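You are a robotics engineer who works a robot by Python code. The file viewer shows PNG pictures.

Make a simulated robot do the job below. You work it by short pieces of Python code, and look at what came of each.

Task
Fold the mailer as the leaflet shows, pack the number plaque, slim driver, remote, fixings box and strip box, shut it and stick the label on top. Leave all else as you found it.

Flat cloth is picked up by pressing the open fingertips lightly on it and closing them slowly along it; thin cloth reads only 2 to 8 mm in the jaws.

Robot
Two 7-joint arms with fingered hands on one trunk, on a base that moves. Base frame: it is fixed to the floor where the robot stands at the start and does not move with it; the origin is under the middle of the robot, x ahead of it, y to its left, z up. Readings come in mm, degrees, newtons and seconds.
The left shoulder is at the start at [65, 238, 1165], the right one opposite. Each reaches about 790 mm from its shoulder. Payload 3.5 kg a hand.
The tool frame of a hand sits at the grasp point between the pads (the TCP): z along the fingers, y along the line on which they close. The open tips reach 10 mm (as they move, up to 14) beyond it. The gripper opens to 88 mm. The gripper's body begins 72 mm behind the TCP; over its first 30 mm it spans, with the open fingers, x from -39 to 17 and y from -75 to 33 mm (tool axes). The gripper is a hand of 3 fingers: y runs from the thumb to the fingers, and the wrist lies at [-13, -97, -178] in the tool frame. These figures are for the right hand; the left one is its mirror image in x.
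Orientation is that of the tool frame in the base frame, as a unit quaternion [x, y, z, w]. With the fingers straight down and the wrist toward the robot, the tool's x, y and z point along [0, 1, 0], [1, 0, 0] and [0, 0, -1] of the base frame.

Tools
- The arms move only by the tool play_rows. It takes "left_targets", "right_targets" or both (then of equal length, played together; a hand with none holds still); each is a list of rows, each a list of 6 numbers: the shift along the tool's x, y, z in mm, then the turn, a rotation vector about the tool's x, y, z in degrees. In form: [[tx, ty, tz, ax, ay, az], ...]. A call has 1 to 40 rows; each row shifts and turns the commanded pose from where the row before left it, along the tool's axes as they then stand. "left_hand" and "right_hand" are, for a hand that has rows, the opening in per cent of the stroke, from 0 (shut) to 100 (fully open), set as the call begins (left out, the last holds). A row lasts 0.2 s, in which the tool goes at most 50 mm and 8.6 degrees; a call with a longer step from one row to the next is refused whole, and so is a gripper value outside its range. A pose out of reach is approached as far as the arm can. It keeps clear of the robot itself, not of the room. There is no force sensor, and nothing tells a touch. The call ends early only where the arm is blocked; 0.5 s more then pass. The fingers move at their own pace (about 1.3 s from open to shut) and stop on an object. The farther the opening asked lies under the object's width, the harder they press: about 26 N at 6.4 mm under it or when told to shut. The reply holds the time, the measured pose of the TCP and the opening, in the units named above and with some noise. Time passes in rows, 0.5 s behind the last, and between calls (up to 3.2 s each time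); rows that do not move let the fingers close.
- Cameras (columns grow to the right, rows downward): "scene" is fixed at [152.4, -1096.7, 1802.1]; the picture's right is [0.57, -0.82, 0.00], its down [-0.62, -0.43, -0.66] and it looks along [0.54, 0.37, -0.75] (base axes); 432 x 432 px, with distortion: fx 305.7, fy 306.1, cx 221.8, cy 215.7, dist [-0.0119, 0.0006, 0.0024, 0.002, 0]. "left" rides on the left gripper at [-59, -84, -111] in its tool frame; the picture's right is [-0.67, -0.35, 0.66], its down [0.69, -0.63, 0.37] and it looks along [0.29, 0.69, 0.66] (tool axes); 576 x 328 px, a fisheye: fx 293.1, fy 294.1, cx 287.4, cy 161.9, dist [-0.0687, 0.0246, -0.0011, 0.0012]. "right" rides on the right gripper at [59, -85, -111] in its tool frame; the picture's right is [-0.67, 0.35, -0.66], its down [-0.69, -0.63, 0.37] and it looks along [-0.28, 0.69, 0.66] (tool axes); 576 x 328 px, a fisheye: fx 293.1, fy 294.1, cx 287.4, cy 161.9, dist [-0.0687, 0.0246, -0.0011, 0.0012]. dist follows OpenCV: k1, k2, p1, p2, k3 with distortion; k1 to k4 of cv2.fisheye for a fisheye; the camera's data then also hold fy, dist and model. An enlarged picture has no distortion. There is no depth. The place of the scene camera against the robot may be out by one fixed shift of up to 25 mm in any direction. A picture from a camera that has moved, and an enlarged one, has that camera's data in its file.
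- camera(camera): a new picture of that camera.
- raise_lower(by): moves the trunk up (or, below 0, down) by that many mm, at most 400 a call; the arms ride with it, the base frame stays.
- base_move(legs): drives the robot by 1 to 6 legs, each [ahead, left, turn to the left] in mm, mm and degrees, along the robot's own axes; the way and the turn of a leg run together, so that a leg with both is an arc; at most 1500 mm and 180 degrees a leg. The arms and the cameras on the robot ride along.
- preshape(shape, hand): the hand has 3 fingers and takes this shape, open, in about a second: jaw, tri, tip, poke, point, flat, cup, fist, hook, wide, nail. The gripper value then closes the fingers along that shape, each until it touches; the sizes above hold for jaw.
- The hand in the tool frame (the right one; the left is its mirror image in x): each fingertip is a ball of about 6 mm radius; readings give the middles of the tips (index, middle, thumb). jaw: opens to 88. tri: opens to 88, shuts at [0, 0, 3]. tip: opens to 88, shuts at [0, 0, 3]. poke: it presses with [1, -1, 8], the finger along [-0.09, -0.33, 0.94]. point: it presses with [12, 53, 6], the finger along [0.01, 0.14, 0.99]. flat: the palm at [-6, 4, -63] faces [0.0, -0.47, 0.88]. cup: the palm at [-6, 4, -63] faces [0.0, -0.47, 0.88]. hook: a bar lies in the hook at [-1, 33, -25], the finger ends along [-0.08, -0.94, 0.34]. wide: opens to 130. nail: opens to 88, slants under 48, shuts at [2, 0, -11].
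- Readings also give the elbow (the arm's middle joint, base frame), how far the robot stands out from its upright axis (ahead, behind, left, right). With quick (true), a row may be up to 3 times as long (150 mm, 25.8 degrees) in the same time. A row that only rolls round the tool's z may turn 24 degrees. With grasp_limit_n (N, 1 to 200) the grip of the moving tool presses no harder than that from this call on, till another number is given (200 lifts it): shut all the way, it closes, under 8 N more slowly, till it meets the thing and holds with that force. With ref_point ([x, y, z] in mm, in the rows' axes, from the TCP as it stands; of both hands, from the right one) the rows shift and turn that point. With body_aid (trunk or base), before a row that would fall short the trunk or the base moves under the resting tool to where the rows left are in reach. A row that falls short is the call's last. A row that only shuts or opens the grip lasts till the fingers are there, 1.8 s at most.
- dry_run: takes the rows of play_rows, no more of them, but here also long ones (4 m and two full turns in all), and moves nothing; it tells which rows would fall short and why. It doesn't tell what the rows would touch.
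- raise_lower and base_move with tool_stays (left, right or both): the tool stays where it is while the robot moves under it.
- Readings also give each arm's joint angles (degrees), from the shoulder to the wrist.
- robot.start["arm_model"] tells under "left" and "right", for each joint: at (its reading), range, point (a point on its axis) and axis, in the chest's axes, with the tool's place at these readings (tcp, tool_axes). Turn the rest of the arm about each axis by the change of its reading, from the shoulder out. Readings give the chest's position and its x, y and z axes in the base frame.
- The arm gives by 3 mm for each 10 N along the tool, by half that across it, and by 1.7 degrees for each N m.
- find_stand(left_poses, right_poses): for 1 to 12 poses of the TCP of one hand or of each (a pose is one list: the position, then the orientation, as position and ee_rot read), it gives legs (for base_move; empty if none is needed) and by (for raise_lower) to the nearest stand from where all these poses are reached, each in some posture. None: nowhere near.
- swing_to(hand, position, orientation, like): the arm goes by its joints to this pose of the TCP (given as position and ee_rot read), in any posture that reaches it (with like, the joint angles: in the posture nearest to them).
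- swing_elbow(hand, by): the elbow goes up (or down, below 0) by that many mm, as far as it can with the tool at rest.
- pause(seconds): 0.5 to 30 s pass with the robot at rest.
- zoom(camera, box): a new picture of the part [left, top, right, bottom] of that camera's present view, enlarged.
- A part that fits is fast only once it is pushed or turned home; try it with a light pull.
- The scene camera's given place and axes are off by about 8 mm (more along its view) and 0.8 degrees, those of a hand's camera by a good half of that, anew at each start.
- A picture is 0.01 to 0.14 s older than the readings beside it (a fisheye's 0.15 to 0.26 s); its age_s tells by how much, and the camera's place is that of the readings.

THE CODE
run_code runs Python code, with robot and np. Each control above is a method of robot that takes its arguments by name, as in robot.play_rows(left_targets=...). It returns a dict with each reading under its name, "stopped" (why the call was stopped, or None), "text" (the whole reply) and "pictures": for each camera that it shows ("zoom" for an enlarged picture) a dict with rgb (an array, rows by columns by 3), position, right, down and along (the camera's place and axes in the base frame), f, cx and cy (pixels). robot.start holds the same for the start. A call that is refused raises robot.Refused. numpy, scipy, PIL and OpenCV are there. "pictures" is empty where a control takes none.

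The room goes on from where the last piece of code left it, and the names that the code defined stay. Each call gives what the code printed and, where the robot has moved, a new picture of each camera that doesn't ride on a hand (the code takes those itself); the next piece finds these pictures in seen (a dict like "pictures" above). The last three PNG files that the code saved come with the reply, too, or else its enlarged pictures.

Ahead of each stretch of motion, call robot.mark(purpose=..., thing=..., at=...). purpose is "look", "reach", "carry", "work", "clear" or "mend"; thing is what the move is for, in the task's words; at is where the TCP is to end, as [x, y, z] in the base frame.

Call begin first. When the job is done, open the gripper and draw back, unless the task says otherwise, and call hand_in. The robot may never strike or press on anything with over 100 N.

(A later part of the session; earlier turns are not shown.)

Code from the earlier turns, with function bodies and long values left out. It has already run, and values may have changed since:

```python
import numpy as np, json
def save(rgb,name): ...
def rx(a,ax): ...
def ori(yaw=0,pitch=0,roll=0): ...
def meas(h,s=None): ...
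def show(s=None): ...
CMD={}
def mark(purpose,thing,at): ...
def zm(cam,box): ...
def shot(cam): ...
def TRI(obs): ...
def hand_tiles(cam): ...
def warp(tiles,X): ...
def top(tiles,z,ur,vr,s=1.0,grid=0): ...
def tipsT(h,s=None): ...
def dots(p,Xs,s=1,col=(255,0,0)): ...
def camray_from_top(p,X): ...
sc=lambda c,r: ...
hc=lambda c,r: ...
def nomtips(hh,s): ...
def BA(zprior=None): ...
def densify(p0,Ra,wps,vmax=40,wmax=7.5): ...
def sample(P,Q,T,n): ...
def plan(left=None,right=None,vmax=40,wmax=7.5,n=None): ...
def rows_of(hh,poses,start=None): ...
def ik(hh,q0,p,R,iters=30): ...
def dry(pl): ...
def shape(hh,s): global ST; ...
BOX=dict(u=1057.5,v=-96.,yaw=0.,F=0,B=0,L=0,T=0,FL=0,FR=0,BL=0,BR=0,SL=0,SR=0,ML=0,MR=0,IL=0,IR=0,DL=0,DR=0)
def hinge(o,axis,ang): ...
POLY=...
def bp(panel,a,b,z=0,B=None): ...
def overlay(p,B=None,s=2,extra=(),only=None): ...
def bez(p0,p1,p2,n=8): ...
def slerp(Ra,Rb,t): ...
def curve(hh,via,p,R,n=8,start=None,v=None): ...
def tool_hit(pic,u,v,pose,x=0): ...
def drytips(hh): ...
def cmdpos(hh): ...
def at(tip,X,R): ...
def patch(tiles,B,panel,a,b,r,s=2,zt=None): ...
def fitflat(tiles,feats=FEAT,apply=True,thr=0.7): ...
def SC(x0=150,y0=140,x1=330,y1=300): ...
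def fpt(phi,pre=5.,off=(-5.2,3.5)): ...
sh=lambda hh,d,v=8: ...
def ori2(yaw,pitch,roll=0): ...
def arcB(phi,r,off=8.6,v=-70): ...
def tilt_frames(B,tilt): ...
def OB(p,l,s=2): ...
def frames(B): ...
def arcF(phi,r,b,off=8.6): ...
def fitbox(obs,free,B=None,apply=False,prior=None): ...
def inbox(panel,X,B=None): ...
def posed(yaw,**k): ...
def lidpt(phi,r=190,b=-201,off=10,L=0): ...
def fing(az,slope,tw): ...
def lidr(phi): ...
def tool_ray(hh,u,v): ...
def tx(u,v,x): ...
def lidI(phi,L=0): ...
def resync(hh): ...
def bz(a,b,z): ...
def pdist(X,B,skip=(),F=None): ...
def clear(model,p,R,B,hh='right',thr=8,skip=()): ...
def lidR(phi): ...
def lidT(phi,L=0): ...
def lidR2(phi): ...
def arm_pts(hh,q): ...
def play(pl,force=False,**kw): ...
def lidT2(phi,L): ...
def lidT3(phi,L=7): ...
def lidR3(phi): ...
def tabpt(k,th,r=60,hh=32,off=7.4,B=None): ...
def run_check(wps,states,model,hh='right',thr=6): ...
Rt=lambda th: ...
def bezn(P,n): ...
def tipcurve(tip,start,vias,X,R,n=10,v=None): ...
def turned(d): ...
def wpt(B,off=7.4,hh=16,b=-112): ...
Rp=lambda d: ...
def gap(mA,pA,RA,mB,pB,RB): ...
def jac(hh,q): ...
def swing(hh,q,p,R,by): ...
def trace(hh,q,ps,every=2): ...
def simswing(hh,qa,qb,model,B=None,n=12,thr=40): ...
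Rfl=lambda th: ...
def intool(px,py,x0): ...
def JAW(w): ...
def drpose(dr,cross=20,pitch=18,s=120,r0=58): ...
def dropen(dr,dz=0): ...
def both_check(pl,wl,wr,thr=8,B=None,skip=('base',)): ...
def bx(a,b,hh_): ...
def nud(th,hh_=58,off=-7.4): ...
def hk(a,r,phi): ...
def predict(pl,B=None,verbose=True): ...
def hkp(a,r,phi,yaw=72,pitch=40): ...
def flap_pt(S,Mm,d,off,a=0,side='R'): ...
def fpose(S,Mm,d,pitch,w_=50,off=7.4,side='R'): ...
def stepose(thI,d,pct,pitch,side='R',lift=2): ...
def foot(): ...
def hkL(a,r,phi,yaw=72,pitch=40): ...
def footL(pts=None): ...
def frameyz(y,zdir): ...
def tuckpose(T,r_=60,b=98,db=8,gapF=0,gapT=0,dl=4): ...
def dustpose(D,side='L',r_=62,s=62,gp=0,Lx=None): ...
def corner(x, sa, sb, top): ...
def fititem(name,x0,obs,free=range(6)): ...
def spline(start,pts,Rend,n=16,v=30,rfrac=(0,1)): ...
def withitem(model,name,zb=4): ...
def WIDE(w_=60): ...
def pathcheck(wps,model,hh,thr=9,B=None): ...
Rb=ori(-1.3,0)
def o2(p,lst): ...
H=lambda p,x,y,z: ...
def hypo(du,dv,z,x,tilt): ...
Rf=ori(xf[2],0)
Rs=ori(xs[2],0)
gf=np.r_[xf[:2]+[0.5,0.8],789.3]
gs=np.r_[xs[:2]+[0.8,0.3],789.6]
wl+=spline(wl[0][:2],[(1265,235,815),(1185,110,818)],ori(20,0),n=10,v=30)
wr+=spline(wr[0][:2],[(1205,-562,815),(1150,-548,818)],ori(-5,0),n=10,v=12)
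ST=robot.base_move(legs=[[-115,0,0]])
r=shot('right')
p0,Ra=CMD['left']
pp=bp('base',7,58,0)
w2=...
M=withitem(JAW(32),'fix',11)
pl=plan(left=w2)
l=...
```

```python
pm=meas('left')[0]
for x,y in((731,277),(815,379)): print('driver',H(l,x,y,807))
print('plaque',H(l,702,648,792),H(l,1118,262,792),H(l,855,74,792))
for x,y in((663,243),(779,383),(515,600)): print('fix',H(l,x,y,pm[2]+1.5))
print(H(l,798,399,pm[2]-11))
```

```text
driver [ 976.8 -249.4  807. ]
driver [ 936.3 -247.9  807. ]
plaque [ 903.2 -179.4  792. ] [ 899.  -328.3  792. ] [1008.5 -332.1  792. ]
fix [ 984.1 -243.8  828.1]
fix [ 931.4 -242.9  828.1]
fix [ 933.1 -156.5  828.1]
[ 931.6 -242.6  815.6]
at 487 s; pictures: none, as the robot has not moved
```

```python
pp=np.array([956,-200.2,801.6])
play(plan(left=[(pp+[0,0,8],Rb,12),(pp,Rb,6)]))
mark('clear','fixings box',pp+[0,0,26])
play(plan(left=[(pp,Rb,10,2)]),left_hand=80,quiet=True);print(ST['left_fingertips'])
play(plan(left=[(pp+[0,0,26],Rb,14)]),quiet=True)
l=shot('left');save(overlay(l),'c.png')
save(zm('scene',[170,190,270,290])['rgb'],'a.png')
```

```text
left pred q [ 43.1  13.9 -63.1  83.9  32.4 -89.3  98.5] elbow [ 736.1   72.5 1009.7] vrange 72.0 74.0 zmin 1010.0 err 0.0 forearm gap 72 F
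DRY n=3: every row is in reach
left [ 955.4 -201.9  803.5] [-1.2  0.2 -0.1] w 45.2 jaw  err(meas-cmd) [-0.6 -1.7  1.9] [-0.1 -0.2  0.1] 
    elbow [ 736.8   74.4 1011. ] q [43.2, 14.1, -63.5, 84.7, 32.7, -90.1, 99.5]
right [1035.8 -549.9  949. ] [-4.8 -0.   0. ] w 57.1 wide  err(meas-cmd) [ 0.1 -0.9  1.2] [0.1 0.1 0.1] 
    elbow [ 683.  -686.  1168.6] q [42.7, 70.7, -46.9, 97.6, 67.7, -64.8, 65.7]
t 487.7 base [ 495.  -190.2] 0.0 chest [ 487.1 -190.3 1233.1] [-307.0, 147.0] [598.0, 263.0, 325.0, 567.0]
left pred q [ 43.3  14.1 -63.8  83.9  32.6 -89.1  99.1] elbow [ 738.1   73.1 1011.9] vrange 73.0 73.0 zmin 1012.0 err 0.0 forearm gap 72 F
DRY n=2: every row is in reach
[[-5.6, 42.3, 4.5], [9.3, 43.0, 2.4], [0.0, -42.1, 2.5]]
left pred q [ 43.7  14.8 -61.4  88.3  35.8 -94.6  99.4] elbow [ 741.1   76.4 1014.9] vrange 75.0 76.0 zmin 1013.0 err 0.001 forearm gap 83 F
DRY n=2: every row is in reach
at 491 s; pictures: scene, c.png, a.png
```

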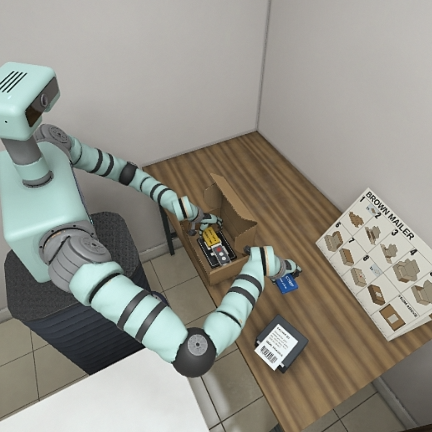

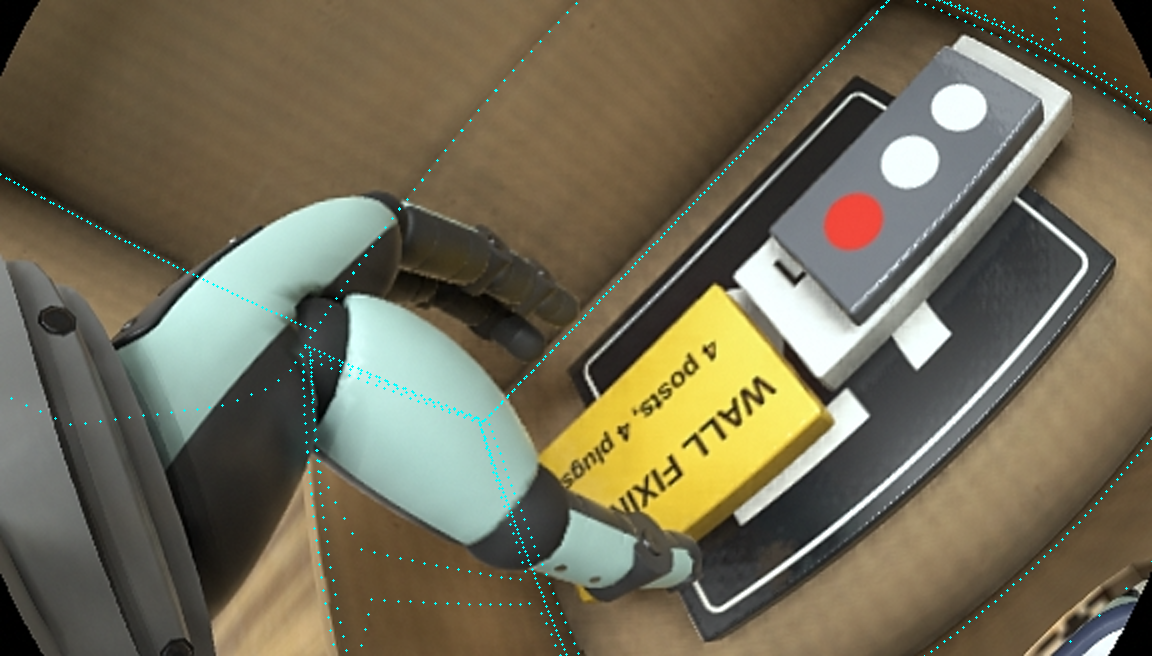

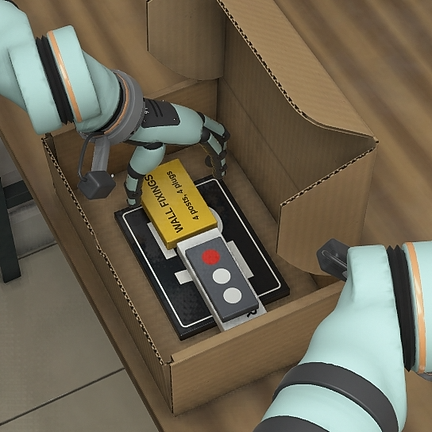

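```python
for k in ('L','T','DL','F','B','IL','ML','SL'): print(k,POLY[k])
save(zm('scene',[190,160,270,240])['rgb'],'a.png');save(zm('scene',[210,200,280,270])['rgb'],'b.png')
```

```text
L [(175, -122.5), (345, -122.5), (345, 122.5), (175, 122.5)]
T [(345, -118), (405, -118), (419, -112), (425, -98), (425, 98), (419, 112), (405, 118), (345, 118)]
DL [(177, 122.5), (179, 134), (185, 149), (194, 162), (208, 175), (250, 201), (310.5, 201), (338, 122.5)]
F [(-86.5, -130.5), (-174.5, -130.5), (-174.5, 130.5), (-86.5, 130.5)]
B [(86.5, -130.5), (175, -130.5), (175, 130.5), (86.5, 130.5)]
IL [(-84, 228), (-81, 314.5), (81, 314.5), (84, 228)]
ML [(-84, 221.5), (-84, 228), (84, 228), (84, 221.5)]
SL [(-88, 133.5), (-88, 221.5), (88, 221.5), (88, 133.5)]
at 491 s; pictures: a.png, b.png
```

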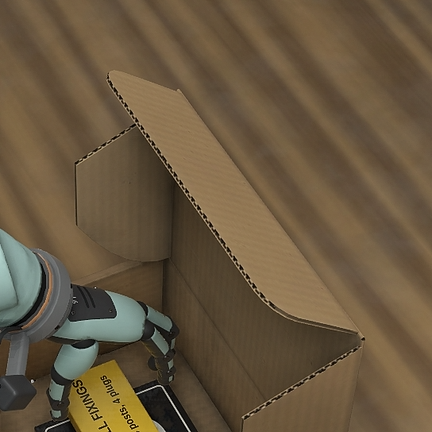

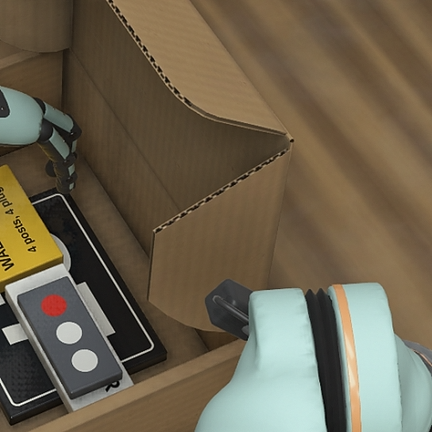

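```python
p0,Ra=CMD['left']
wl=spline((p0,Ra),[(945,-198,866),(903,-182,900),(883,-130,906),(890,-60,920),(950,10,975),(1010,-10,1020)],ori(-55,0),n=26,v=34,rfrac=(0.42,1))
ps=np.array([952.5,-200.5,815.0])
p1,R1=CMD['right']
wr=spline((p1,R1),[(945,-505,925),(888,-430,908),(880,-360,906),(895,-280,903),(935,-220,878),(ps[0],ps[1],842)],Rb,n=28,v=29,rfrac=(0,0.4))
print(pathcheck(wl,JAW(43),'left',9),pathcheck(wr+[(ps,Rb)],withitem(JAW(34),'strip',12),'right',9))
pl=plan(left=wl,right=wr);both_check(pl,43,34);predict(pl);dry(pl)
print(min(gap(JAW(43),*a,JAW(34),*b) for a,b in zip(pl['left'],pl['right'])))
```

```text
0 0
left pred q [ 53.1  55.7 -40.8  98.  102.  -76.1   9.9] elbow [ 744.   254.6 1151.7] vrange 79.0 291.0 zmin 993.0 err 0.0 forearm gap 89 DL
LEFT ELBOW NEAR WALL
right pred q [ 47.   21.6 -65.4  95.   42.2 -98.9 108.4] elbow [ 758.5 -481.1 1034.7] vrange -703.0 -481.0 zmin 1035.0 err 0.0 forearm gap 108 F
cabinet gap [160. 156. 150. 141. 131. 120. 109.  97.  82.  66.  57.  53.  54.  60.  67.  75.  79.]
DRY n=17: every row is in reach
(np.float64(161.76885716256476), 'cam', 'cam')
at 491 s; pictures: scene
```

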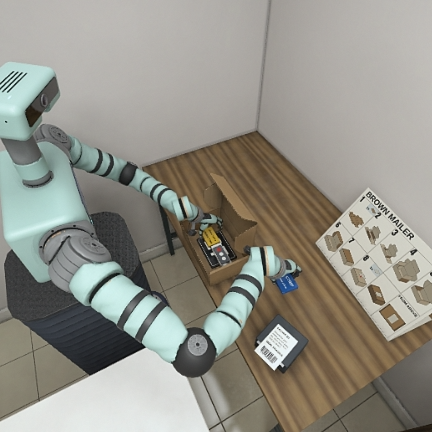

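```python
def lidpt(L,s,b,off,B=None):
    B=dict(B or BOX,L=L);return bp('L',175+s,b,-off,B)
print(lidpt(2,140,50,8),lidpt(62,140,50,8),lidpt(93,140,50,8))
for yw in(-45,-60,-75):
    Rw=ori(yw,0)
    wl=spline((p0,Ra),[(945,-198,866),(903,-182,900),(885,-130,906),(915,-75,920),(985,-55,960),(1030,-60,990)],Rw,n=26,v=34,rfrac=(0.5,1))
    print(yw,pathcheck(wl,JAW(43),'left',9))
    w2=[(np.array([1065,-110,1005.]),Rw),(np.array([1062,-200,1010.]),Rw)]+[(lidpt(L,140,55,12),Rw) for L in range(0,96,12)]
    trace('left',ST['left_joint angles'],wl+w2,3)
```

```text
[1051.9 -210.4 1008.7] [ 925.7 -207.4  947.8] [ 901.5 -206.9  876.9]
-45 0
l 0 [ 954. -200.  842.] el [ 741.   78. 1014.] wr [ 857. -185. 1020.] [ 43.  15. -60.  91.  37. -98.  99.] 0.0
l 3 [ 936. -196.  877.] el [ 736.   83. 1011.] wr [ 840. -181. 1055.] [  42.   16.  -56.  100.   42. -109.  102.] 0.0
l 6 [ 904. -183.  900.] el [718.  94. 998.] wr [ 807. -168. 1078.] [  38.   17.  -54.  110.   45. -120.  106.] 0.0
l 9 [ 887. -146.  904.] el [701. 127. 993.] wr [ 791. -131. 1082.] [  33.   22.  -53.  119.   47. -122.  106.] 0.0
l 12 [ 892. -105.  910.] el [ 693.  164. 1003.] wr [ 795.  -91. 1088.] [  32.   29.  -49.  123.   49. -119.  103.] 0.0
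l 15 [916. -74. 920.] el [ 701.  210. 1038.] wr [ 823.  -43. 1098.] [  35.   40.  -47.  122.   53. -102.   86.] 0.0
l 18 [948. -61. 938.] el [ 714.  228. 1067.] wr [ 863.  -14. 1116.] [ 39.  45. -44. 117.  60. -89.  69.] 0.0
l 21 [985. -55. 960.] el [ 734.  229. 1092.] wr [ 909.    6. 1138.] [ 45.  47. -43. 109.  70. -81.  50.] 0.0
l 24 [1019.  -58.  982.] el [ 756.  218. 1111.] wr [ 955.   16. 1160.] [ 51.  45. -42.  99.  81. -78.  32.] 0.0
l 27 [1062. -200. 1010.] el [ 821.   95. 1136.] wr [1002. -123. 1188.] [ 67.  24. -48.  77.  79. -79.  33.] 0.0
l 30 [1003. -204. 1004.] el [ 809.  120. 1121.] wr [ 943. -127. 1182.] [ 63.  28. -51.  94.  75. -83.  46.] 0.0
l 33 [ 931. -203.  955.] el [ 780.  142. 1081.] wr [ 871. -125. 1133.] [ 54.  30. -55. 109.  66. -85.  57.] 0.0
l 35 [ 905. -202.  903.] el [ 755.  146. 1049.] wr [ 846. -125. 1080.] [ 47.  29. -59. 109.  56. -81.  56.] 0.0
-60 0
l 0 [ 954. -200.  842.] el [ 741.   78. 1014.] wr [ 857. -185. 1020.] [ 43.  15. -60.  91.  37. -98.  99.] 0.0
l 3 [ 936. -196.  877.] el [ 736.   83. 1011.] wr [ 840. -181. 1055.] [  42.   16.  -56.  100.   42. -109.  102.] 0.0
l 6 [ 904. -183.  900.] el [718.  94. 998.] wr [ 807. -168. 1078.] [  38.   17.  -54.  110.   45. -120.  106.] 0.0
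l 9 [ 887. -146.  904.] el [701. 127. 993.] wr [ 791. -131. 1082.] [  33.   22.  -53.  119.   47. -122.  106.] 0.0
l 12 [ 892. -105.  910.] el [ 693.  164. 1003.] wr [ 795.  -91. 1088.] [  32.   29.  -49.  123.   49. -119.  103.] 0.0
l 15 [916. -74. 920.] el [ 701.  216. 1044.] wr [ 826.  -37. 1098.] [ 35.  41. -47. 122.  54. -98.  82.] 0.0
l 18 [948. -61. 938.] el [ 715.  236. 1077.] wr [ 869.   -4. 1116.] [ 40.  47. -45. 116.  63. -83.  60.] 0.0
l 21 [985. -55. 960.] el [ 736.  236. 1104.] wr [ 921.   19. 1138.] [ 46.  49. -44. 106.  77. -74.  35.] 0.0
l 24 [1019.  -58.  982.] el [ 762.  219. 1123.] wr [ 974.   29. 1160.] [ 53.  46. -43.  94.  93. -74.  11.] 0.0
l 27 [1062. -200. 1010.] el [ 826.   94. 1148.] wr [1024. -110. 1188.] [ 70.  25. -49.  71.  92. -75.  11.] 0.0
l 30 [1003. -204. 1004.] el [ 813.  125. 1134.] wr [ 965. -114. 1182.] [ 65.  30. -52.  89.  87. -77.  25.] 0.0
l 33 [ 931. -203.  955.] el [ 786.  152. 1096.] wr [ 893. -112. 1133.] [ 56.  33. -56. 105.  75. -76.  35.] 0.0
l 35 [ 905. -202.  903.] el [ 762.  155. 1063.] wr [ 868. -112. 1081.] [ 49.  32. -59. 106.  66. -72.  35.] 0.0
-75 0
l 0 [ 954. -200.  842.] el [ 741.   78. 1014.] wr [ 857. -185. 1020.] [ 43.  15. -60.  91.  37. -98.  99.] 0.0
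l 3 [ 936. -196.  877.] el [ 736.   83. 1011.] wr [ 840. -181. 1055.] [  42.   16.  -56.  100.   42. -109.  102.] 0.0
l 6 [ 904. -183.  900.] el [718.  94. 998.] wr [ 807. -168. 1078.] [  38.   17.  -54.  110.   45. -120.  106.] 0.0
l 9 [ 887. -146.  904.] el [701. 127. 993.] wr [ 791. -131. 1082.] [  33.   22.  -53.  119.   47. -122.  106.] 0.0
l 12 [ 892. -105.  910.] el [ 693.  164. 1003.] wr [ 795.  -91. 1088.] [  32.   29.  -49.  123.   49. -119.  103.] 0.0
l 15 [916. -74. 920.] el [ 702.  222. 1050.] wr [ 828.  -32. 1098.] [ 36.  43. -48. 122.  54. -94.  78.] 0.0
l 18 [948. -61. 938.] el [ 716.  242. 1087.] wr [ 876.    5. 1116.] [ 41.  49. -46. 115.  67. -77.  50.] 0.0
l 21 [985. -55. 960.] el [ 740.  239. 1114.] wr [ 936.   29. 1138.] [ 48.  50. -46. 103.  86. -71.  19.] 0.0
l 24 [1019.  -58.  982.] el [ 770.  213. 1132.] wr [ 996.   38. 1160.] [ 56.  46. -45.  88. 106. -77.  -7.] 0.0
l 27 [1062. -200. 1010.] el [ 831.   82. 1160.] wr [1049. -103. 1188.] [ 72.  23. -50.  62. 106. -78. -10.] 0.0
l 30 [1003. -204. 1004.] el [ 819.  120. 1145.] wr [ 990. -107. 1182.] [ 68.  30. -53.  83. 100. -76.   3.] 0.0
l 33 [ 931. -203.  955.] el [ 793.  152. 1108.] wr [ 918. -106. 1133.] [ 59.  34. -57. 100.  88. -71.  13.] 0.0
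l 35 [ 905. -202.  903.] el [ 771.  155. 1075.] wr [ 892. -105. 1081.] [ 52.  33. -60. 101.  80. -67.  12.] 0.0
at 491 s; pictures: none, as the robot has not moved
```

```python
Rw=ori(-75,0)
wl=spline((p0,Ra),[(945,-198,866),(903,-182,900),(885,-130,906),(915,-75,920),(985,-55,960),(1030,-60,990)],Rw,n=26,v=30,rfrac=(0.42,1))
print(pathcheck(wl,JAW(43),'left',9))
pl=plan(left=wl,right=wr);both_check(pl,43,34)
print(min(gap(JAW(43),*a,JAW(34),*b) for a,b in zip(pl['left'],pl['right'])))
mark('carry','strip box',ps)
play(pl,left_hand=0)
r=shot('right');save(overlay(r),'b.png')
l=shot('left');save(overlay(l),'c.png')
save(zm('scene',[170,190,270,290])['rgb'],'a.png')
```

```text
0
(np.float64(110.78169719631038), 'I', 'Im')
left pred q [ 60.   44.9 -47.5  81.5 113.2 -78.3 -15.6] elbow [ 783.4  202.4 1145.4] vrange 79.0 248.0 zmin 994.0 err 0.0 forearm gap 89 DL
right pred q [ 47.   21.6 -65.4  95.   42.2 -98.9 108.4] elbow [ 758.5 -481.1 1034.7] vrange -703.0 -481.0 zmin 1035.0 err 0.0 forearm gap 108 F
cabinet gap [160. 156. 150. 141. 131. 120. 109.  97.  82.  66.  57.  53.  54.  60.  67.  75.  79.]
DRY n=17: every row is in reach
left [1030.   -59.6  990.4] [-75.1   0.1  -0.2] w 0.0 jaw  err(meas-cmd) [-0.   0.4  0.4] [-0.2  0.2 -0.1] 
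    elbow [ 779.8  204.7 1141.1] q [58.8, 44.2, -44.9, 82.4, 112.4, -80.5, -14.1]
right [ 954.1 -197.9  843. ] [-1.3 -0.   0. ] w 56.8 wide  err(meas-cmd) [1.6 2.6 1. ] [ 0. -0. -0.] 
    elbow [ 759.3 -482.5 1034.1] q [47.3, 21.8, -65.2, 95.9, 42.8, -99.9, 108.8]
t 494.7 base [ 495.  -190.2] 0.0 chest [ 486.4 -187.3 1232.9] [-307.0, 147.0] [577.0, 263.0, 466.0, 355.0]
at 495 s; pictures: scene, b.png, c.png, a.png
```

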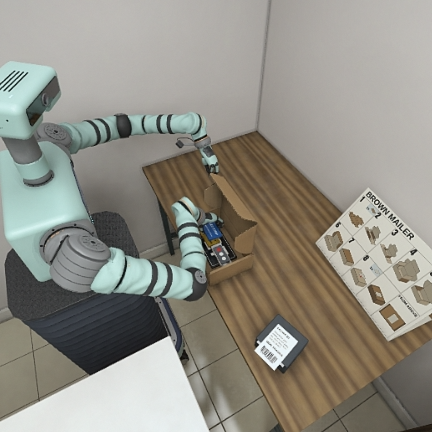

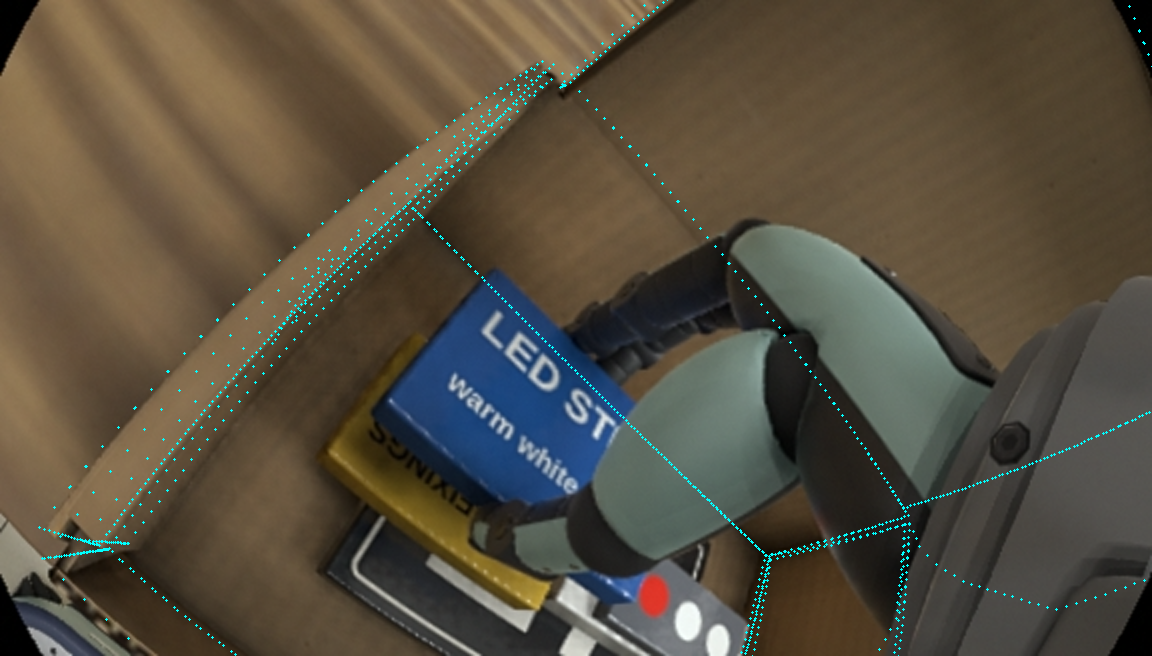

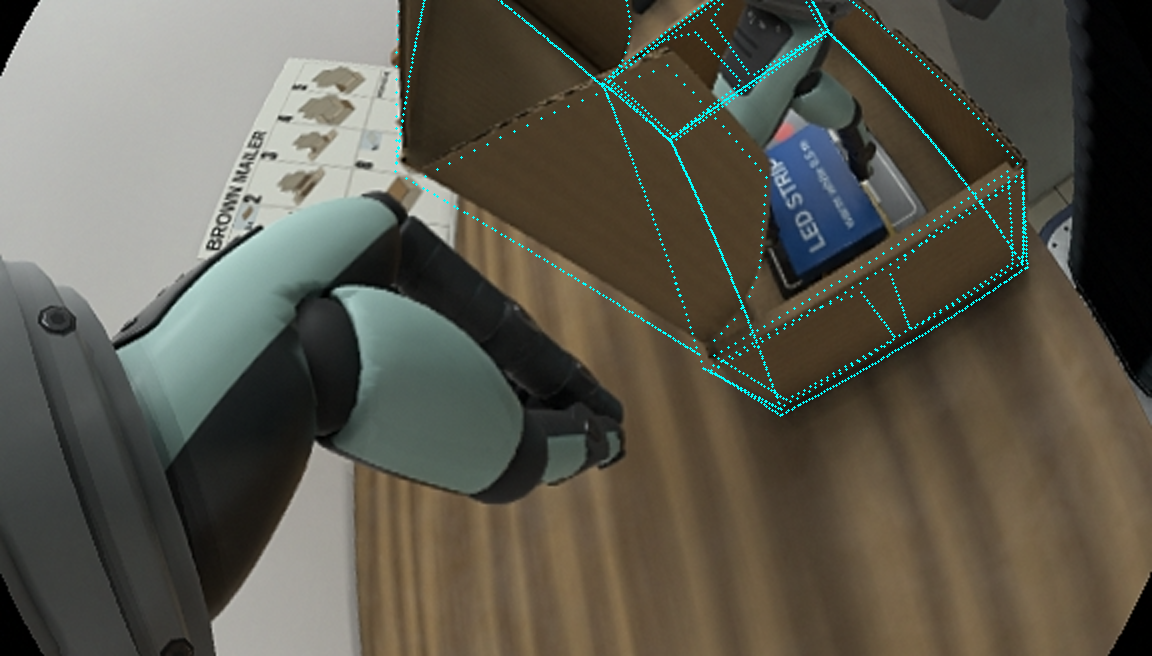

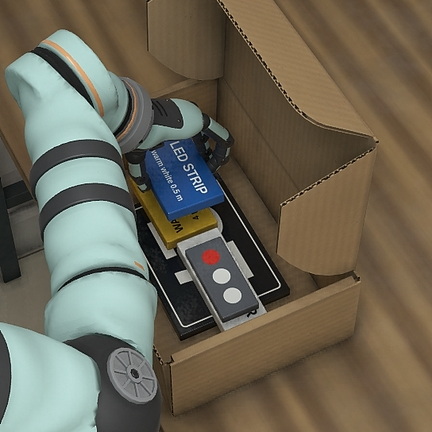

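```python
pm=meas('right')[0]
print('fix',H(r,416,335,804.3),H(r,326,445,804.3),H(r,542,610,792))
print('strip',H(r,497,267,pm[2]+2.2),H(r,383,400,pm[2]+2.2),H(r,633,603,pm[2]+2.2),H(r,370,415,pm[2]-11.6))
```

```text
fix [ 978.3 -160.2  804.3] [ 930.  -158.   804.3] [ 932.7 -251.6  792. ]
strip [ 984.6 -160.8  845.2] [ 931.9 -157.5  845.2] [ 929.4 -242.2  845.2] [ 933.5 -159.2  831.4]
at 495 s; pictures: none, as the robot has not moved
```

```python
ps=np.array([949.5,-199.8,814.4])
play(plan(right=[(ps+[0,0,9],Rb,12),(ps,Rb,6)]))
mark('clear','strip box',ps+[0,0,26])
play(plan(right=[(ps,Rb,10,2)]),right_hand=58,quiet=True);print(ST['right_fingertips'])
play(plan(right=[(ps+[0,0,26],Rb,14)]),quiet=True)
r=shot('right');save(overlay(r),'b.png')
l=shot('left');save(overlay(l),'c.png')
save(zm('scene',[170,190,270,290])['rgb'],'a.png')
```

```text
right pred q [ 46.1  21.2 -68.   91.5  38.4 -93.5 108.1] elbow [ 752.5 -477.2 1029.6] vrange -480.0 -477.0 zmin 1030.0 err 0.0 forearm gap 86 F
DRY n=4: every row is in reach
left [1030.6  -59.5  989.4] [-75.    0.   -0.1] w 0.0 jaw  err(meas-cmd) [ 0.6  0.5 -0.6] [-0.   0.1  0. ] 
    elbow [ 779.8  204.7 1141.1] q [58.8, 44.2, -44.9, 82.3, 112.2, -80.5, -14.0]
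right [ 949.4 -199.7  815.9] [-1.2  0.2  0.1] w 56.8 wide  err(meas-cmd) [-0.1  0.1  1.5] [ 0.1 -0.2  0.1] 
    elbow [ 752.  -476.2 1025.3] q [45.8, 20.9, -67.3, 92.3, 38.4, -94.7, 108.1]
t 495.9 base [ 495.  -190.2] 0.0 chest [ 485.8 -187.6 1230.5] [-307.0, 147.0] [576.0, 263.0, 466.0, 354.0]
right pred q [ 45.8  21.1 -67.4  91.7  38.5 -94.  107.7] elbow [ 751.4 -477.1 1026.6] vrange -477.0 -477.0 zmin 1027.0 err 0.0 forearm gap 85 F
DRY n=2: every row is in reach
[[4.9, 49.1, 1.7], [-10.5, 43.2, 2.9], [0.6, -44.6, 2.6]]
right pred q [ 46.5  21.9 -65.   95.7  42.  -99.2 108.3] elbow [ 755.3 -480.4 1031.6] vrange -480.0 -479.0 zmin 1029.0 err 0.001 forearm gap 96 F
DRY n=2: every row is in reach
at 499 s; pictures: scene, b.png, c.png, a.png
```

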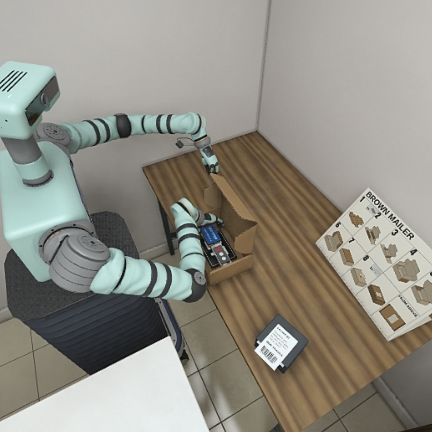

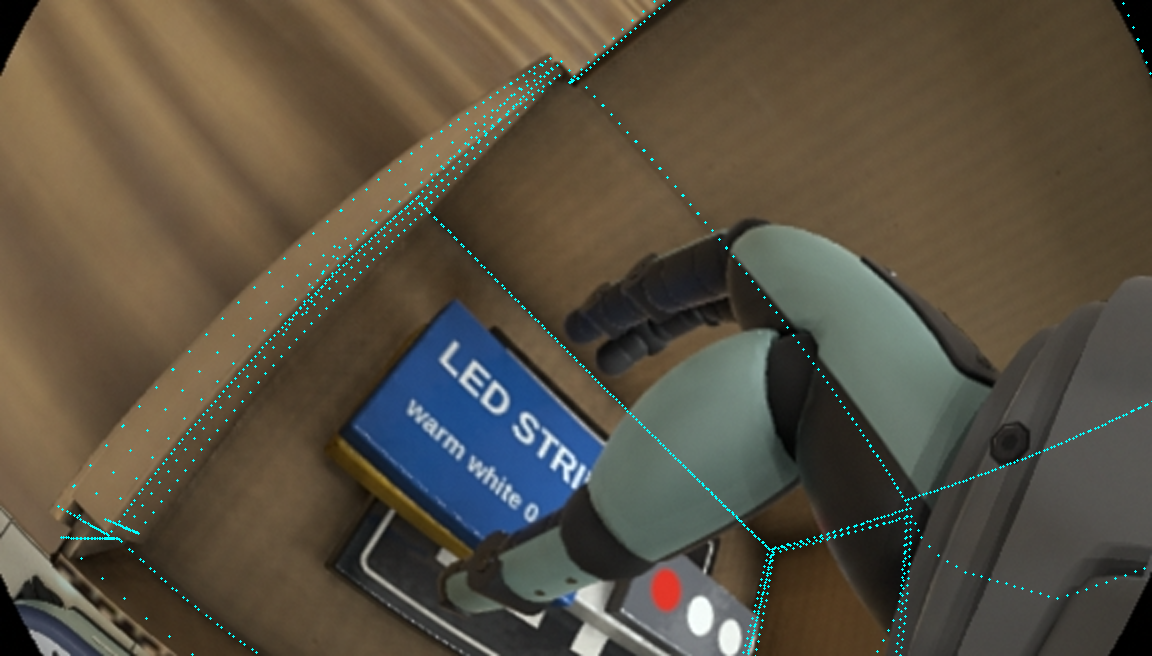

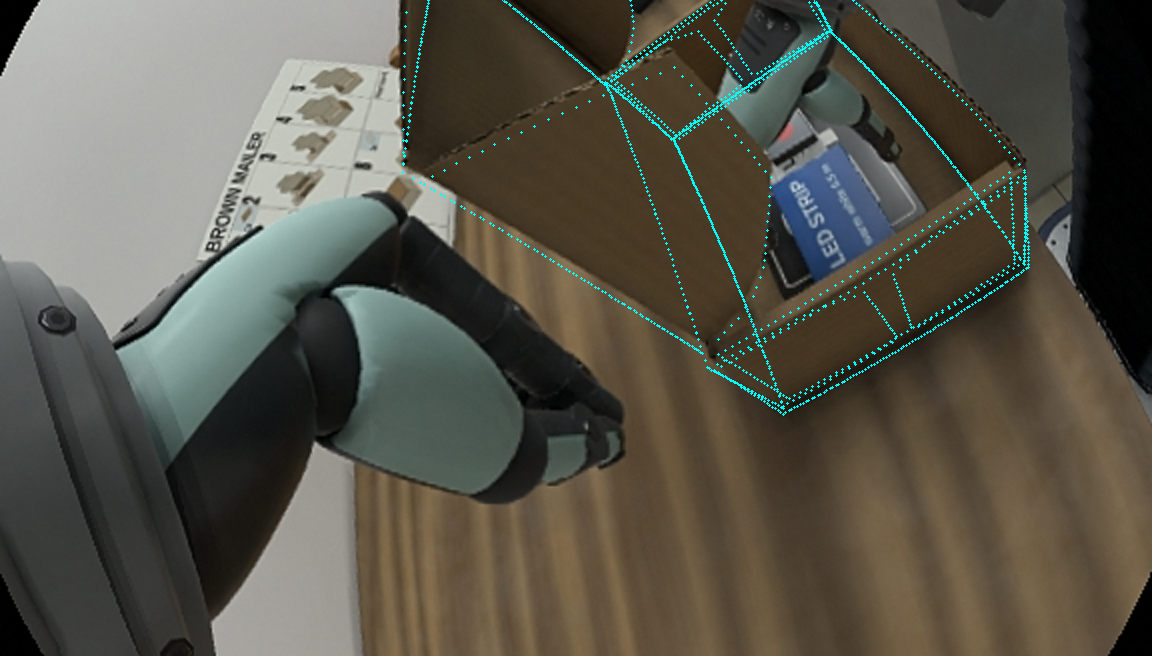

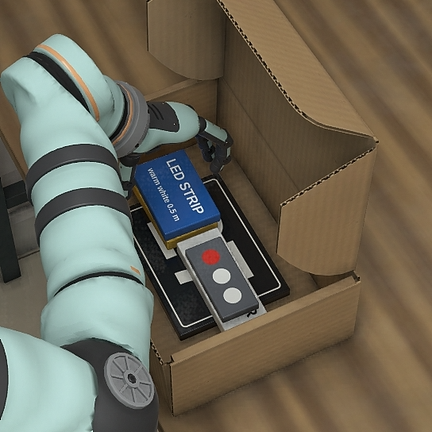

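```python
def mingap(model,p,R,B,hh,panels):
    F=frames(B);skip=[k for k in POLY if k not in panels];best=(1e9,)
    for n,(t,r_) in model.items():
        X=p+R@(np.array(t,float)*([1,1,1] if hh=='right' else [-1,1,1]));b=pdist(X,B,skip,F);best=min(best,(b[0]-r_-1.3,n,b[1]))
    return best
def touch(panel,a,b,R,B,hh,model,g=0.):
    off=45.
    for _ in range(25):
        p=bp(panel,a,b,-off,B);d=mingap(model,p,R,B,hh,('L','T'));off-=(d[0]-g)*0.8
    return p,d[1]
JC=JAW(6)
Rt=rx(-30,'y')@ori(78,0);print(Rt.round(2))
for L in(2,10,20,30,45,55,62,70,80,93):
    B=dict(BOX,L=L,T=53 if L<56 else 105);p,n=touch('L',315,55,Rw,B,'left',JC);print(L,p,n,clear(JC,p,Rw,B,'left',6))
for L,T in((55,53),(55,70),(55,90),(55,112),(62,112),(68,110),(72,106),(75,100)):
    B=dict(BOX,L=L,T=T);p,n=touch('T',345+42,-45,Rt,B,'right',JC);pL=touch('L',315,55,Rw,B,'left',JC)[0]
    print(L,T,p,n,'tip',inbox('base',bp('T',425,0,0,B)).round(),clear(JC,p,Rt,B,'right',8),'gap %.0f'%gap(JC,pL,Rw,JC,p,Rt)[0])
```

```text
[[-0.8  0.2  0.5]
 [ 0.2  1.   0. ]
 [-0.5  0.1 -0.9]]
2 [1061.8 -205.6 1008.5] Tp Td-L 4-, Tp-T 0-
10 [1036.2 -205.  1009.3] Td I-L 1-, T-L 1-, Id-L 4-, Td-L -0-, Tp-L 0-
20 [1011.2 -204.4 1006. ] I I-L -0-, T-L 0-, Id-L 4-, Td-L 1-, Tp-T 5-
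30 [ 988.1 -203.9  998.7] I I-L -0-, T-L 0-, Id-L 5-, Td-L 4-
45 [ 956.4 -203.2  980.5] I I-L -0-, T-L 0-, Id-L 6-
55 [ 938.2 -202.7  963.9] I I-L 0-, T-L 0-
62 [ 927.3 -202.5  950.5] I I-L -0-, T-L 0-
70 [ 917.  -202.2  933.6] T I-L 0-, M-L 5-, T-L -0-
80 [ 907.6 -202.   910.8] T I-L 0-, M-L 3-, T-L -0-
93 [ 901.7 -201.9  879.2] M I-L 0-, M-L -0-, T-L -0-, Id-L 6-, Md-L 6-
55 53 [ 862.1 -301.   972.9] T tip [-120.   -0.  172.] I-T 0-, M-T 3-, T-T 0-, Id-T 6- gap 62
55 70 [ 864.1 -301.   960.3] M tip [-111.    0.  151.] I-T 1-, M-T 0-, T-T 0-, Id-T 7-, Md-T 6- gap 59
55 90 [ 868.7 -301.1  948.9] M tip [-92.   0. 130.] I-T 6-, M-T 0-, T-T 4-, Md-T 4- gap 55
55 112 [ 878.1 -301.4  937.7] M tip [-65.  -0. 116.] M-T 0-, T-T 7-, Md-T 1- gap 49
62 112 [ 870.4 -301.2  917.6] M tip [-67.   0.  97.] M-T -0-, Md-T 0-, Mp-T 6- gap 49
68 110 [ 864.4 -301.   900.4] Md tip [-70.  -0.  81.] M-T 0-, Md-T 0-, Mp-T 5- gap 50
72 106 [ 859.7 -300.9  889.5] Md tip [-75.   0.  70.] M-T 0-, Md-T -0-, Mp-T 5- gap 51
75 100 [ 855.  -300.8  882.2] M tip [-82.  -0.  62.] I-F 3-, M-T 0-, T-F 3-, Md-T 0-, Mp-T 6- gap 52
at 499 s; pictures: none, as the robot has not moved
```

```python
p0,Ra=CMD['right']
for yw,tl in((78,30),(60,35),(45,40)):
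    Rt=rx(-tl,'y')@ori(yw,0)
    wr=spline((p0,Ra),[(935,-222,876),(895,-280,905),(868,-370,925),(850,-445,975)],Rt,n=20,v=32,rfrac=(0.35,1))
    print(yw,tl,pathcheck(wr,JAW(45),'right',9))
    w2=[(np.array([850,-400,1000.]),Rt),(np.array([858,-301,990.]),Rt)]
    for L,T in((55,53),(55,90),(55,112),(62,112),(70,108)):
        B=dict(BOX,L=L,T=T);p,n=touch('T',345+42,-45,Rt,B,'right',JC);w2.append((p,Rt))
    print(n,clear(JC,p,Rt,B,'right',8))
    q=trace('right',ST['right_joint angles'],wr,4);trace('right',q,w2,1)
```

```text
78 30 0
Md M-T 0-, Md-T -0-, Mp-T 5-
r 0 [ 945. -207.  855.] el [ 756. -489. 1035.] wr [ 848. -217. 1033.] [  46.   24.  -64.   99.   44. -102.  109.] 0.0
r 4 [ 918. -245.  891.] el [ 742. -530. 1038.] wr [ 821. -255. 1069.] [  43.   31.  -60.  114.   51. -112.  113.] 0.0
r 8 [ 889. -296.  909.] el [ 719. -598. 1066.] wr [ 783. -318. 1081.] [  40.   45.  -62.  128.   47. -103.  101.] 0.0
r 12 [ 872. -355.  921.] el [ 677. -674. 1138.] wr [ 759. -405. 1082.] [ 39.  67. -66. 137.  32. -71.  74.] 0.0
r 16 [ 858. -409.  945.] el [ 628. -713. 1226.] wr [ 750. -487. 1098.] [ 41.  88. -71. 139.  21. -34.  46.] 0.0
r 19 [ 850. -445.  975.] el [ 599. -714. 1295.] wr [ 754. -543. 1125.] [ 60. 101. -91. 137.  31.  -7.   9.] 0.0
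r 0 [ 850. -400. 1000.] el [ 620. -711. 1288.] wr [ 754. -497. 1150.] [ 62.  97. -86. 143.  36. -20.  17.] 0.0
r 1 [ 858. -301.  990.] el [ 715. -670. 1220.] wr [ 762. -398. 1140.] [ 63.  73. -81. 143.  35. -47.  36.] 0.0
r 2 [ 862. -301.  973.] el [ 716. -668. 1208.] wr [ 767. -398. 1123.] [ 60.  72. -82. 140.  32. -46.  35.] 0.0
r 3 [ 869. -301.  949.] el [ 717. -665. 1191.] wr [ 773. -399. 1099.] [ 57.  70. -82. 137.  28. -44.  34.] 0.0
r 4 [ 878. -301.  938.] el [ 719. -662. 1185.] wr [ 783. -399. 1088.] [ 57.  68. -83. 133.  27. -42.  33.] 0.0
r 5 [ 870. -301.  918.] el [ 714. -661. 1168.] wr [ 775. -399. 1068.] [ 53.  67. -82. 132.  22. -42.  34.] 0.0
r 6 [ 862. -301.  895.] el [ 707. -660. 1149.] wr [ 766. -398. 1045.] [ 49.  65. -82. 131.  17. -41.  34.] 0.0
60 35 0
Md M-T 3-, Md-T -0-, Mp-T 3-
r 0 [ 945. -207.  855.] el [ 756. -489. 1035.] wr [ 848. -217. 1033.] [  46.   24.  -64.   99.   44. -102.  109.] 0.0
r 4 [ 918. -245.  891.] el [ 742. -530. 1038.] wr [ 821. -255. 1069.] [  43.   31.  -60.  114.   51. -112.  113.] 0.0
r 8 [ 889. -296.  909.] el [ 717. -594. 1060.] wr [ 779. -314. 1079.] [  40.   44.  -62.  128.   45. -106.  105.] 0.0
r 12 [ 872. -355.  921.] el [ 674. -670. 1123.] wr [ 744. -396. 1073.] [ 37.  65. -67. 138.  25. -79.  86.] 0.0
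r 16 [ 858. -409.  945.] el [ 619. -714. 1205.] wr [ 723. -476. 1080.] [ 33.  85. -69. 142.   2. -47.  73.] 0.0
r 19 [ 850. -445.  975.] el [ 577. -722. 1266.] wr [ 717. -535. 1099.] [ 25.  99. -62. 141. -28. -23.  79.] 0.0
r 0 [ 850. -400. 1000.] el [ 558. -722. 1182.] wr [ 723. -495. 1121.] [  3.  83. -27. 144.  27. -35.  28.] 0.05
r 1 [ 858. -301.  990.] el [ 578. -607.  994.] wr [ 728. -392. 1111.] [  8.  40. -28. 144.  40. -73.   9.] 0.03
r 2 [ 862. -301.  974.] el [ 572. -608.  994.] wr [ 729. -391. 1098.] [  7.  40. -30. 142.  37. -68.   7.] 0.0
r 3 [ 869. -301.  949.] el [ 565. -608.  993.] wr [ 736. -391. 1073.] [  6.  40. -32. 138.  33. -62.   4.] 0.0
r 4 [ 877. -301.  938.] el [ 567. -607.  992.] wr [ 744. -392. 1062.] [  6.  40. -32. 135.  32. -59.   3.] 0.0
r 5 [ 868. -301.  918.] el [ 550. -605.  988.] wr [ 735. -391. 1042.] [  3.  40. -34. 134.  29. -55.   1.] 0.0
r 6 [ 859. -301.  895.] el [ 534. -602.  985.] wr [ 726. -391. 1019.] [ -0.  39. -35. 131.  24. -50.  -1.] 0.0
45 40 0
Md M-T 4-, Md-T -0-, Mp-T 2-
r 0 [ 945. -207.  855.] el [ 756. -489. 1035.] wr [ 848. -217. 1033.] [  46.   24.  -64.   99.   44. -102.  109.] 0.0
r 4 [ 918. -245.  891.] el [ 742. -530. 1038.] wr [ 821. -255. 1069.] [  43.   31.  -60.  114.   51. -112.  113.] 0.0
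r 8 [ 889. -296.  909.] el [ 715. -592. 1056.] wr [ 776. -312. 1077.] [  39.   44.  -62.  129.   44. -108.  108.] 0.0
r 12 [ 872. -355.  921.] el [ 672. -665. 1110.] wr [ 732. -388. 1065.] [ 35.  63. -68. 139.  21. -85.  96.] 0.0
r 16 [ 858. -409.  945.] el [ 618. -711. 1184.] wr [ 703. -465. 1063.] [ 30.  82. -72. 143.  -9. -60.  91.] 0.0
r 19 [ 850. -445.  975.] el [ 579. -724. 1246.] wr [ 690. -523. 1073.] [ 24.  96. -69. 142. -38. -44. 102.] 0.0
r 0 [ 850. -400. 1000.] el [ 499. -693. 1092.] wr [ 699. -486. 1088.] [-11.  64. -17. 144.  16. -41.  30.] 0.1
r 1 [ 858. -301.  990.] el [ 505. -543.  953.] wr [ 701. -379. 1083.] [ -5.  25. -26. 144.  22. -65.   5.] 0.04
r 2 [ 862. -301.  974.] el [ 501. -547.  955.] wr [ 702. -379. 1072.] [ -6.  26. -27. 142.  19. -60.   5.] 0.0
r 3 [ 870. -301.  948.] el [ 498. -551.  957.] wr [ 710. -379. 1046.] [ -7.  27. -28. 137.  15. -53.   4.] 0.0
r 4 [ 877. -301.  938.] el [ 501. -551.  957.] wr [ 717. -379. 1036.] [ -6.  27. -28. 135.  15. -50.   3.] 0.0
r 5 [ 867. -301.  918.] el [ 484. -549.  958.] wr [ 708. -379. 1016.] [ -9.  27. -30. 133.  11. -45.   2.] 0.0
r 6 [ 858. -301.  895.] el [ 468. -547.  959.] wr [ 698. -378.  993.] [-12.  26. -31. 130.   7. -39.   0.] 0.0
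at 499 s; pictures: none, as the robot has not moved
```

```python
Rt=rx(-21,'y')@ori(85,0)
wr=spline((p0,Ra),[(935,-222,876),(897,-280,905),(880,-370,918),(888,-455,960)],rx(-10,'y')@ori(75,0),n=20,v=30,rfrac=(0.35,1))
print(pathcheck(wr,JAW(45),'right',9))
w2=[(np.array([880,-440,985.]),Rt),(np.array([870,-380,992.]),Rt),(np.array([862,-301,984.]),Rt)]
for L,T in((55,53),(55,90),(55,112),(62,112),(70,108)):
    B=dict(BOX,L=L,T=T);p,n=touch('T',345+42,-45,Rt,B,'right',JC);w2.append((p,Rt))
print(n,clear(JC,p,Rt,B,'right',8))
q=trace('right',ST['right_joint angles'],wr,4);trace('right',q,w2,1)
for L in(0,20,40,55): print(L,clear(JC,*wr[-1][:2],dict(BOX,L=L),'right',20))
pc=touch('L',315,55,Rw,BOX,'left',JC,g=5)[0]
wl=spline(CMD['left'],[(1066,-95,1000),(1076,-160,1007),pc],Rw,n=10,v=14)
print(pathcheck(wl,JC,'left',9))
pl=plan(left=wl,right=wr);both_check(pl,6,30);predict(pl);dry(pl)
```

```text
0
M M-T 0-, Md-T 0-, Mp-T 4-
r 0 [ 945. -206.  855.] el [ 756. -489. 1035.] wr [ 848. -217. 1032.] [  46.   24.  -64.   99.   44. -102.  109.] 0.0
r 4 [ 918. -244.  891.] el [ 742. -530. 1038.] wr [ 821. -255. 1069.] [  43.   31.  -60.  114.   51. -112.  113.] 0.0
r 8 [ 892. -297.  908.] el [ 718. -601. 1069.] wr [ 795. -324. 1084.] [  40.   46.  -60.  127.   50. -100.  100.] 0.0
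r 12 [ 880. -358.  916.] el [ 677. -675. 1141.] wr [ 793. -417. 1089.] [ 39.  67. -61. 131.  47. -64.  65.] 0.0
r 16 [ 881. -415.  935.] el [ 653. -704. 1227.] wr [ 816. -500. 1107.] [ 48.  84. -71. 127.  68. -32.  15.] 0.0
r 19 [ 888. -455.  960.] el [ 641. -707. 1264.] wr [ 845. -552. 1133.] [ 57.  91. -77. 119. 119. -32. -47.] 0.0
r 0 [ 880. -440.  985.] el [ 627. -710. 1277.] wr [ 820. -538. 1152.] [ 57.  95. -75. 127. 112. -28. -54.] 0.0
r 1 [ 870. -380.  992.] el [ 662. -698. 1269.] wr [ 810. -478. 1160.] [ 65.  88. -80. 134.  85. -29. -20.] 0.0
r 2 [ 862. -301.  984.] el [ 727. -662. 1239.] wr [ 802. -399. 1151.] [ 69.  73. -83. 136.  62. -40.  13.] 0.0
r 3 [ 862. -301.  973.] el [ 728. -661. 1230.] wr [ 802. -399. 1140.] [ 67.  72. -83. 135.  59. -39.  13.] 0.0
r 4 [ 868. -301.  949.] el [ 730. -658. 1214.] wr [ 808. -399. 1117.] [ 65.  70. -83. 132.  56. -38.  12.] 0.0
r 5 [ 878. -301.  938.] el [ 734. -654. 1208.] wr [ 818. -399. 1105.] [ 64.  68. -84. 128.  56. -36.  10.] 0.0
r 6 [ 870. -301.  918.] el [ 730. -654. 1190.] wr [ 811. -399. 1085.] [ 60.  67. -84. 128.  51. -36.  11.] 0.0
r 7 [ 862. -301.  895.] el [ 725. -653. 1171.] wr [ 803. -399. 1062.] [ 56.  65. -83. 127.  46. -36.  12.] 0.0
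0 
20 
40 
55 
[1072. -190. 1008.] Tp-T 9-
[1067. -206. 1009.] Tp-L 5-
2
12 [1071. -194. 1008.] [ 885. -438.  949.] gap 224 Ip Mp Tp-L 8- | 
13 [1067. -206. 1009.] [ 888. -455.  960.] gap 223 Ip Mp Tp-L 5- | 
left pred q [ 74.   21.4 -50.3  58.5 106.  -77.6 -11.8] elbow [ 832.3   71.7 1162.2] vrange 72.0 190.0 zmin 1140.0 err 0.001 forearm gap 76 T
right pred q [ 58.5  91.1 -79.  119.5 119.8 -31.1 -48. ] elbow [ 642.4 -706.5 1266.1] vrange -707.0 -497.0 zmin 1036.0 err 0.0 forearm gap 112 T
cabinet gap [ 73.  65.  59.  59.  70.  84. 102. 118. 129. 139. 138. 131. 133. 144.]
DRY n=14: every row is in reach
at 499 s; pictures: scene
```

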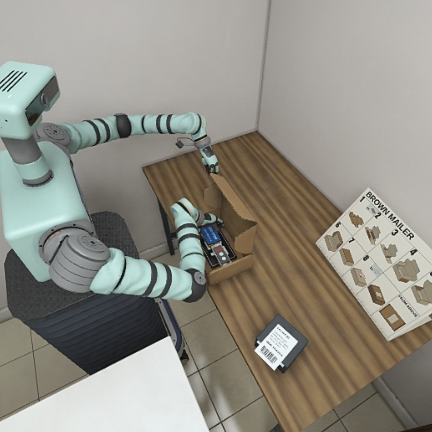

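```python
wr=spline((p0,Ra),[(935,-222,876),(897,-280,905),(880,-370,918),(882,-452,965)],rx(-18,'y')@ori(80,0),n=20,v=30,rfrac=(0.35,1))
print(pathcheck(wr,JAW(45),'right',9))
mark('reach','mailer lid',pc)
play(plan(left=wl,right=wr),right_hand=0,quiet=True)
LP=lambda L,T=53,g=0:touch('L',315,55,Rw,dict(BOX,L=L,T=T),'left',JC,g)[0]
w=[(LP(L),Rw,11) for L in(2,6,10,15,20,26,32)]
mark('work','mailer lid',w[-1][0])
play(plan(left=w))
BOX['L']=32
r=shot('right');save(overlay(r),'b.png')
l=shot('left');save(overlay(l),'c.png')
sz=zm('scene',[165,165,285,285]);save(overlay(sz),'a.png')
```

```text
0
left pred q [ 74.   21.4 -50.3  58.5 106.  -77.6 -11.8] elbow [ 832.3   71.7 1162.2] vrange 72.0 191.0 zmin 1140.0 err 0.001 forearm gap 76 T
right pred q [ 73.3  93.9 -98.4 124.1 118.9 -19.2 -61.5] elbow [ 640.5 -703.7 1292.5] vrange -706.0 -496.0 zmin 1036.0 err 0.001 forearm gap 112 T
cabinet gap [ 73.  66.  59.  58.  69.  81.  96. 111. 120. 128. 137. 123. 116. 118. 129.]
DRY n=15: every row is in reach
left pred q [ 65.8  31.  -53.7  87.7  98.1 -75.2   6.2] elbow [ 812.   129.7 1137. ] vrange 80.0 130.0 zmin 1137.0 err 0.001 forearm gap 76 T
DRY n=8: every row is in reach
left [ 983.9 -203.4  996.6] [-74.9   0.   -0.1] w 0.0 jaw  err(meas-cmd) [ 0.4  0.4 -0.2] [-0.   0.1  0.1] 
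    elbow [ 810.9  134.  1138.8] q [65.5, 31.6, -53.6, 88.9, 97.8, -75.3, 7.1]
right [ 880.4 -449.6  966.4] [ 80.4   3.3 -17.6] w 0.2 wide  err(meas-cmd) [-1.6  2.4  1.4] [ 0.3  0.1 -0.1] 
    elbow [ 633.3 -709.  1284.7] q [64.0, 94.3, -87.3, 125.9, 111.5, -21.6, -53.2]
t 504.8 base [ 495.  -190.2] 0.0 chest [ 485.1 -189.1 1231.7] [-307.0, 147.0] [528.0, 263.0, 389.0, 599.0]
at 506 s; pictures: scene, b.png, c.png, a.png
```

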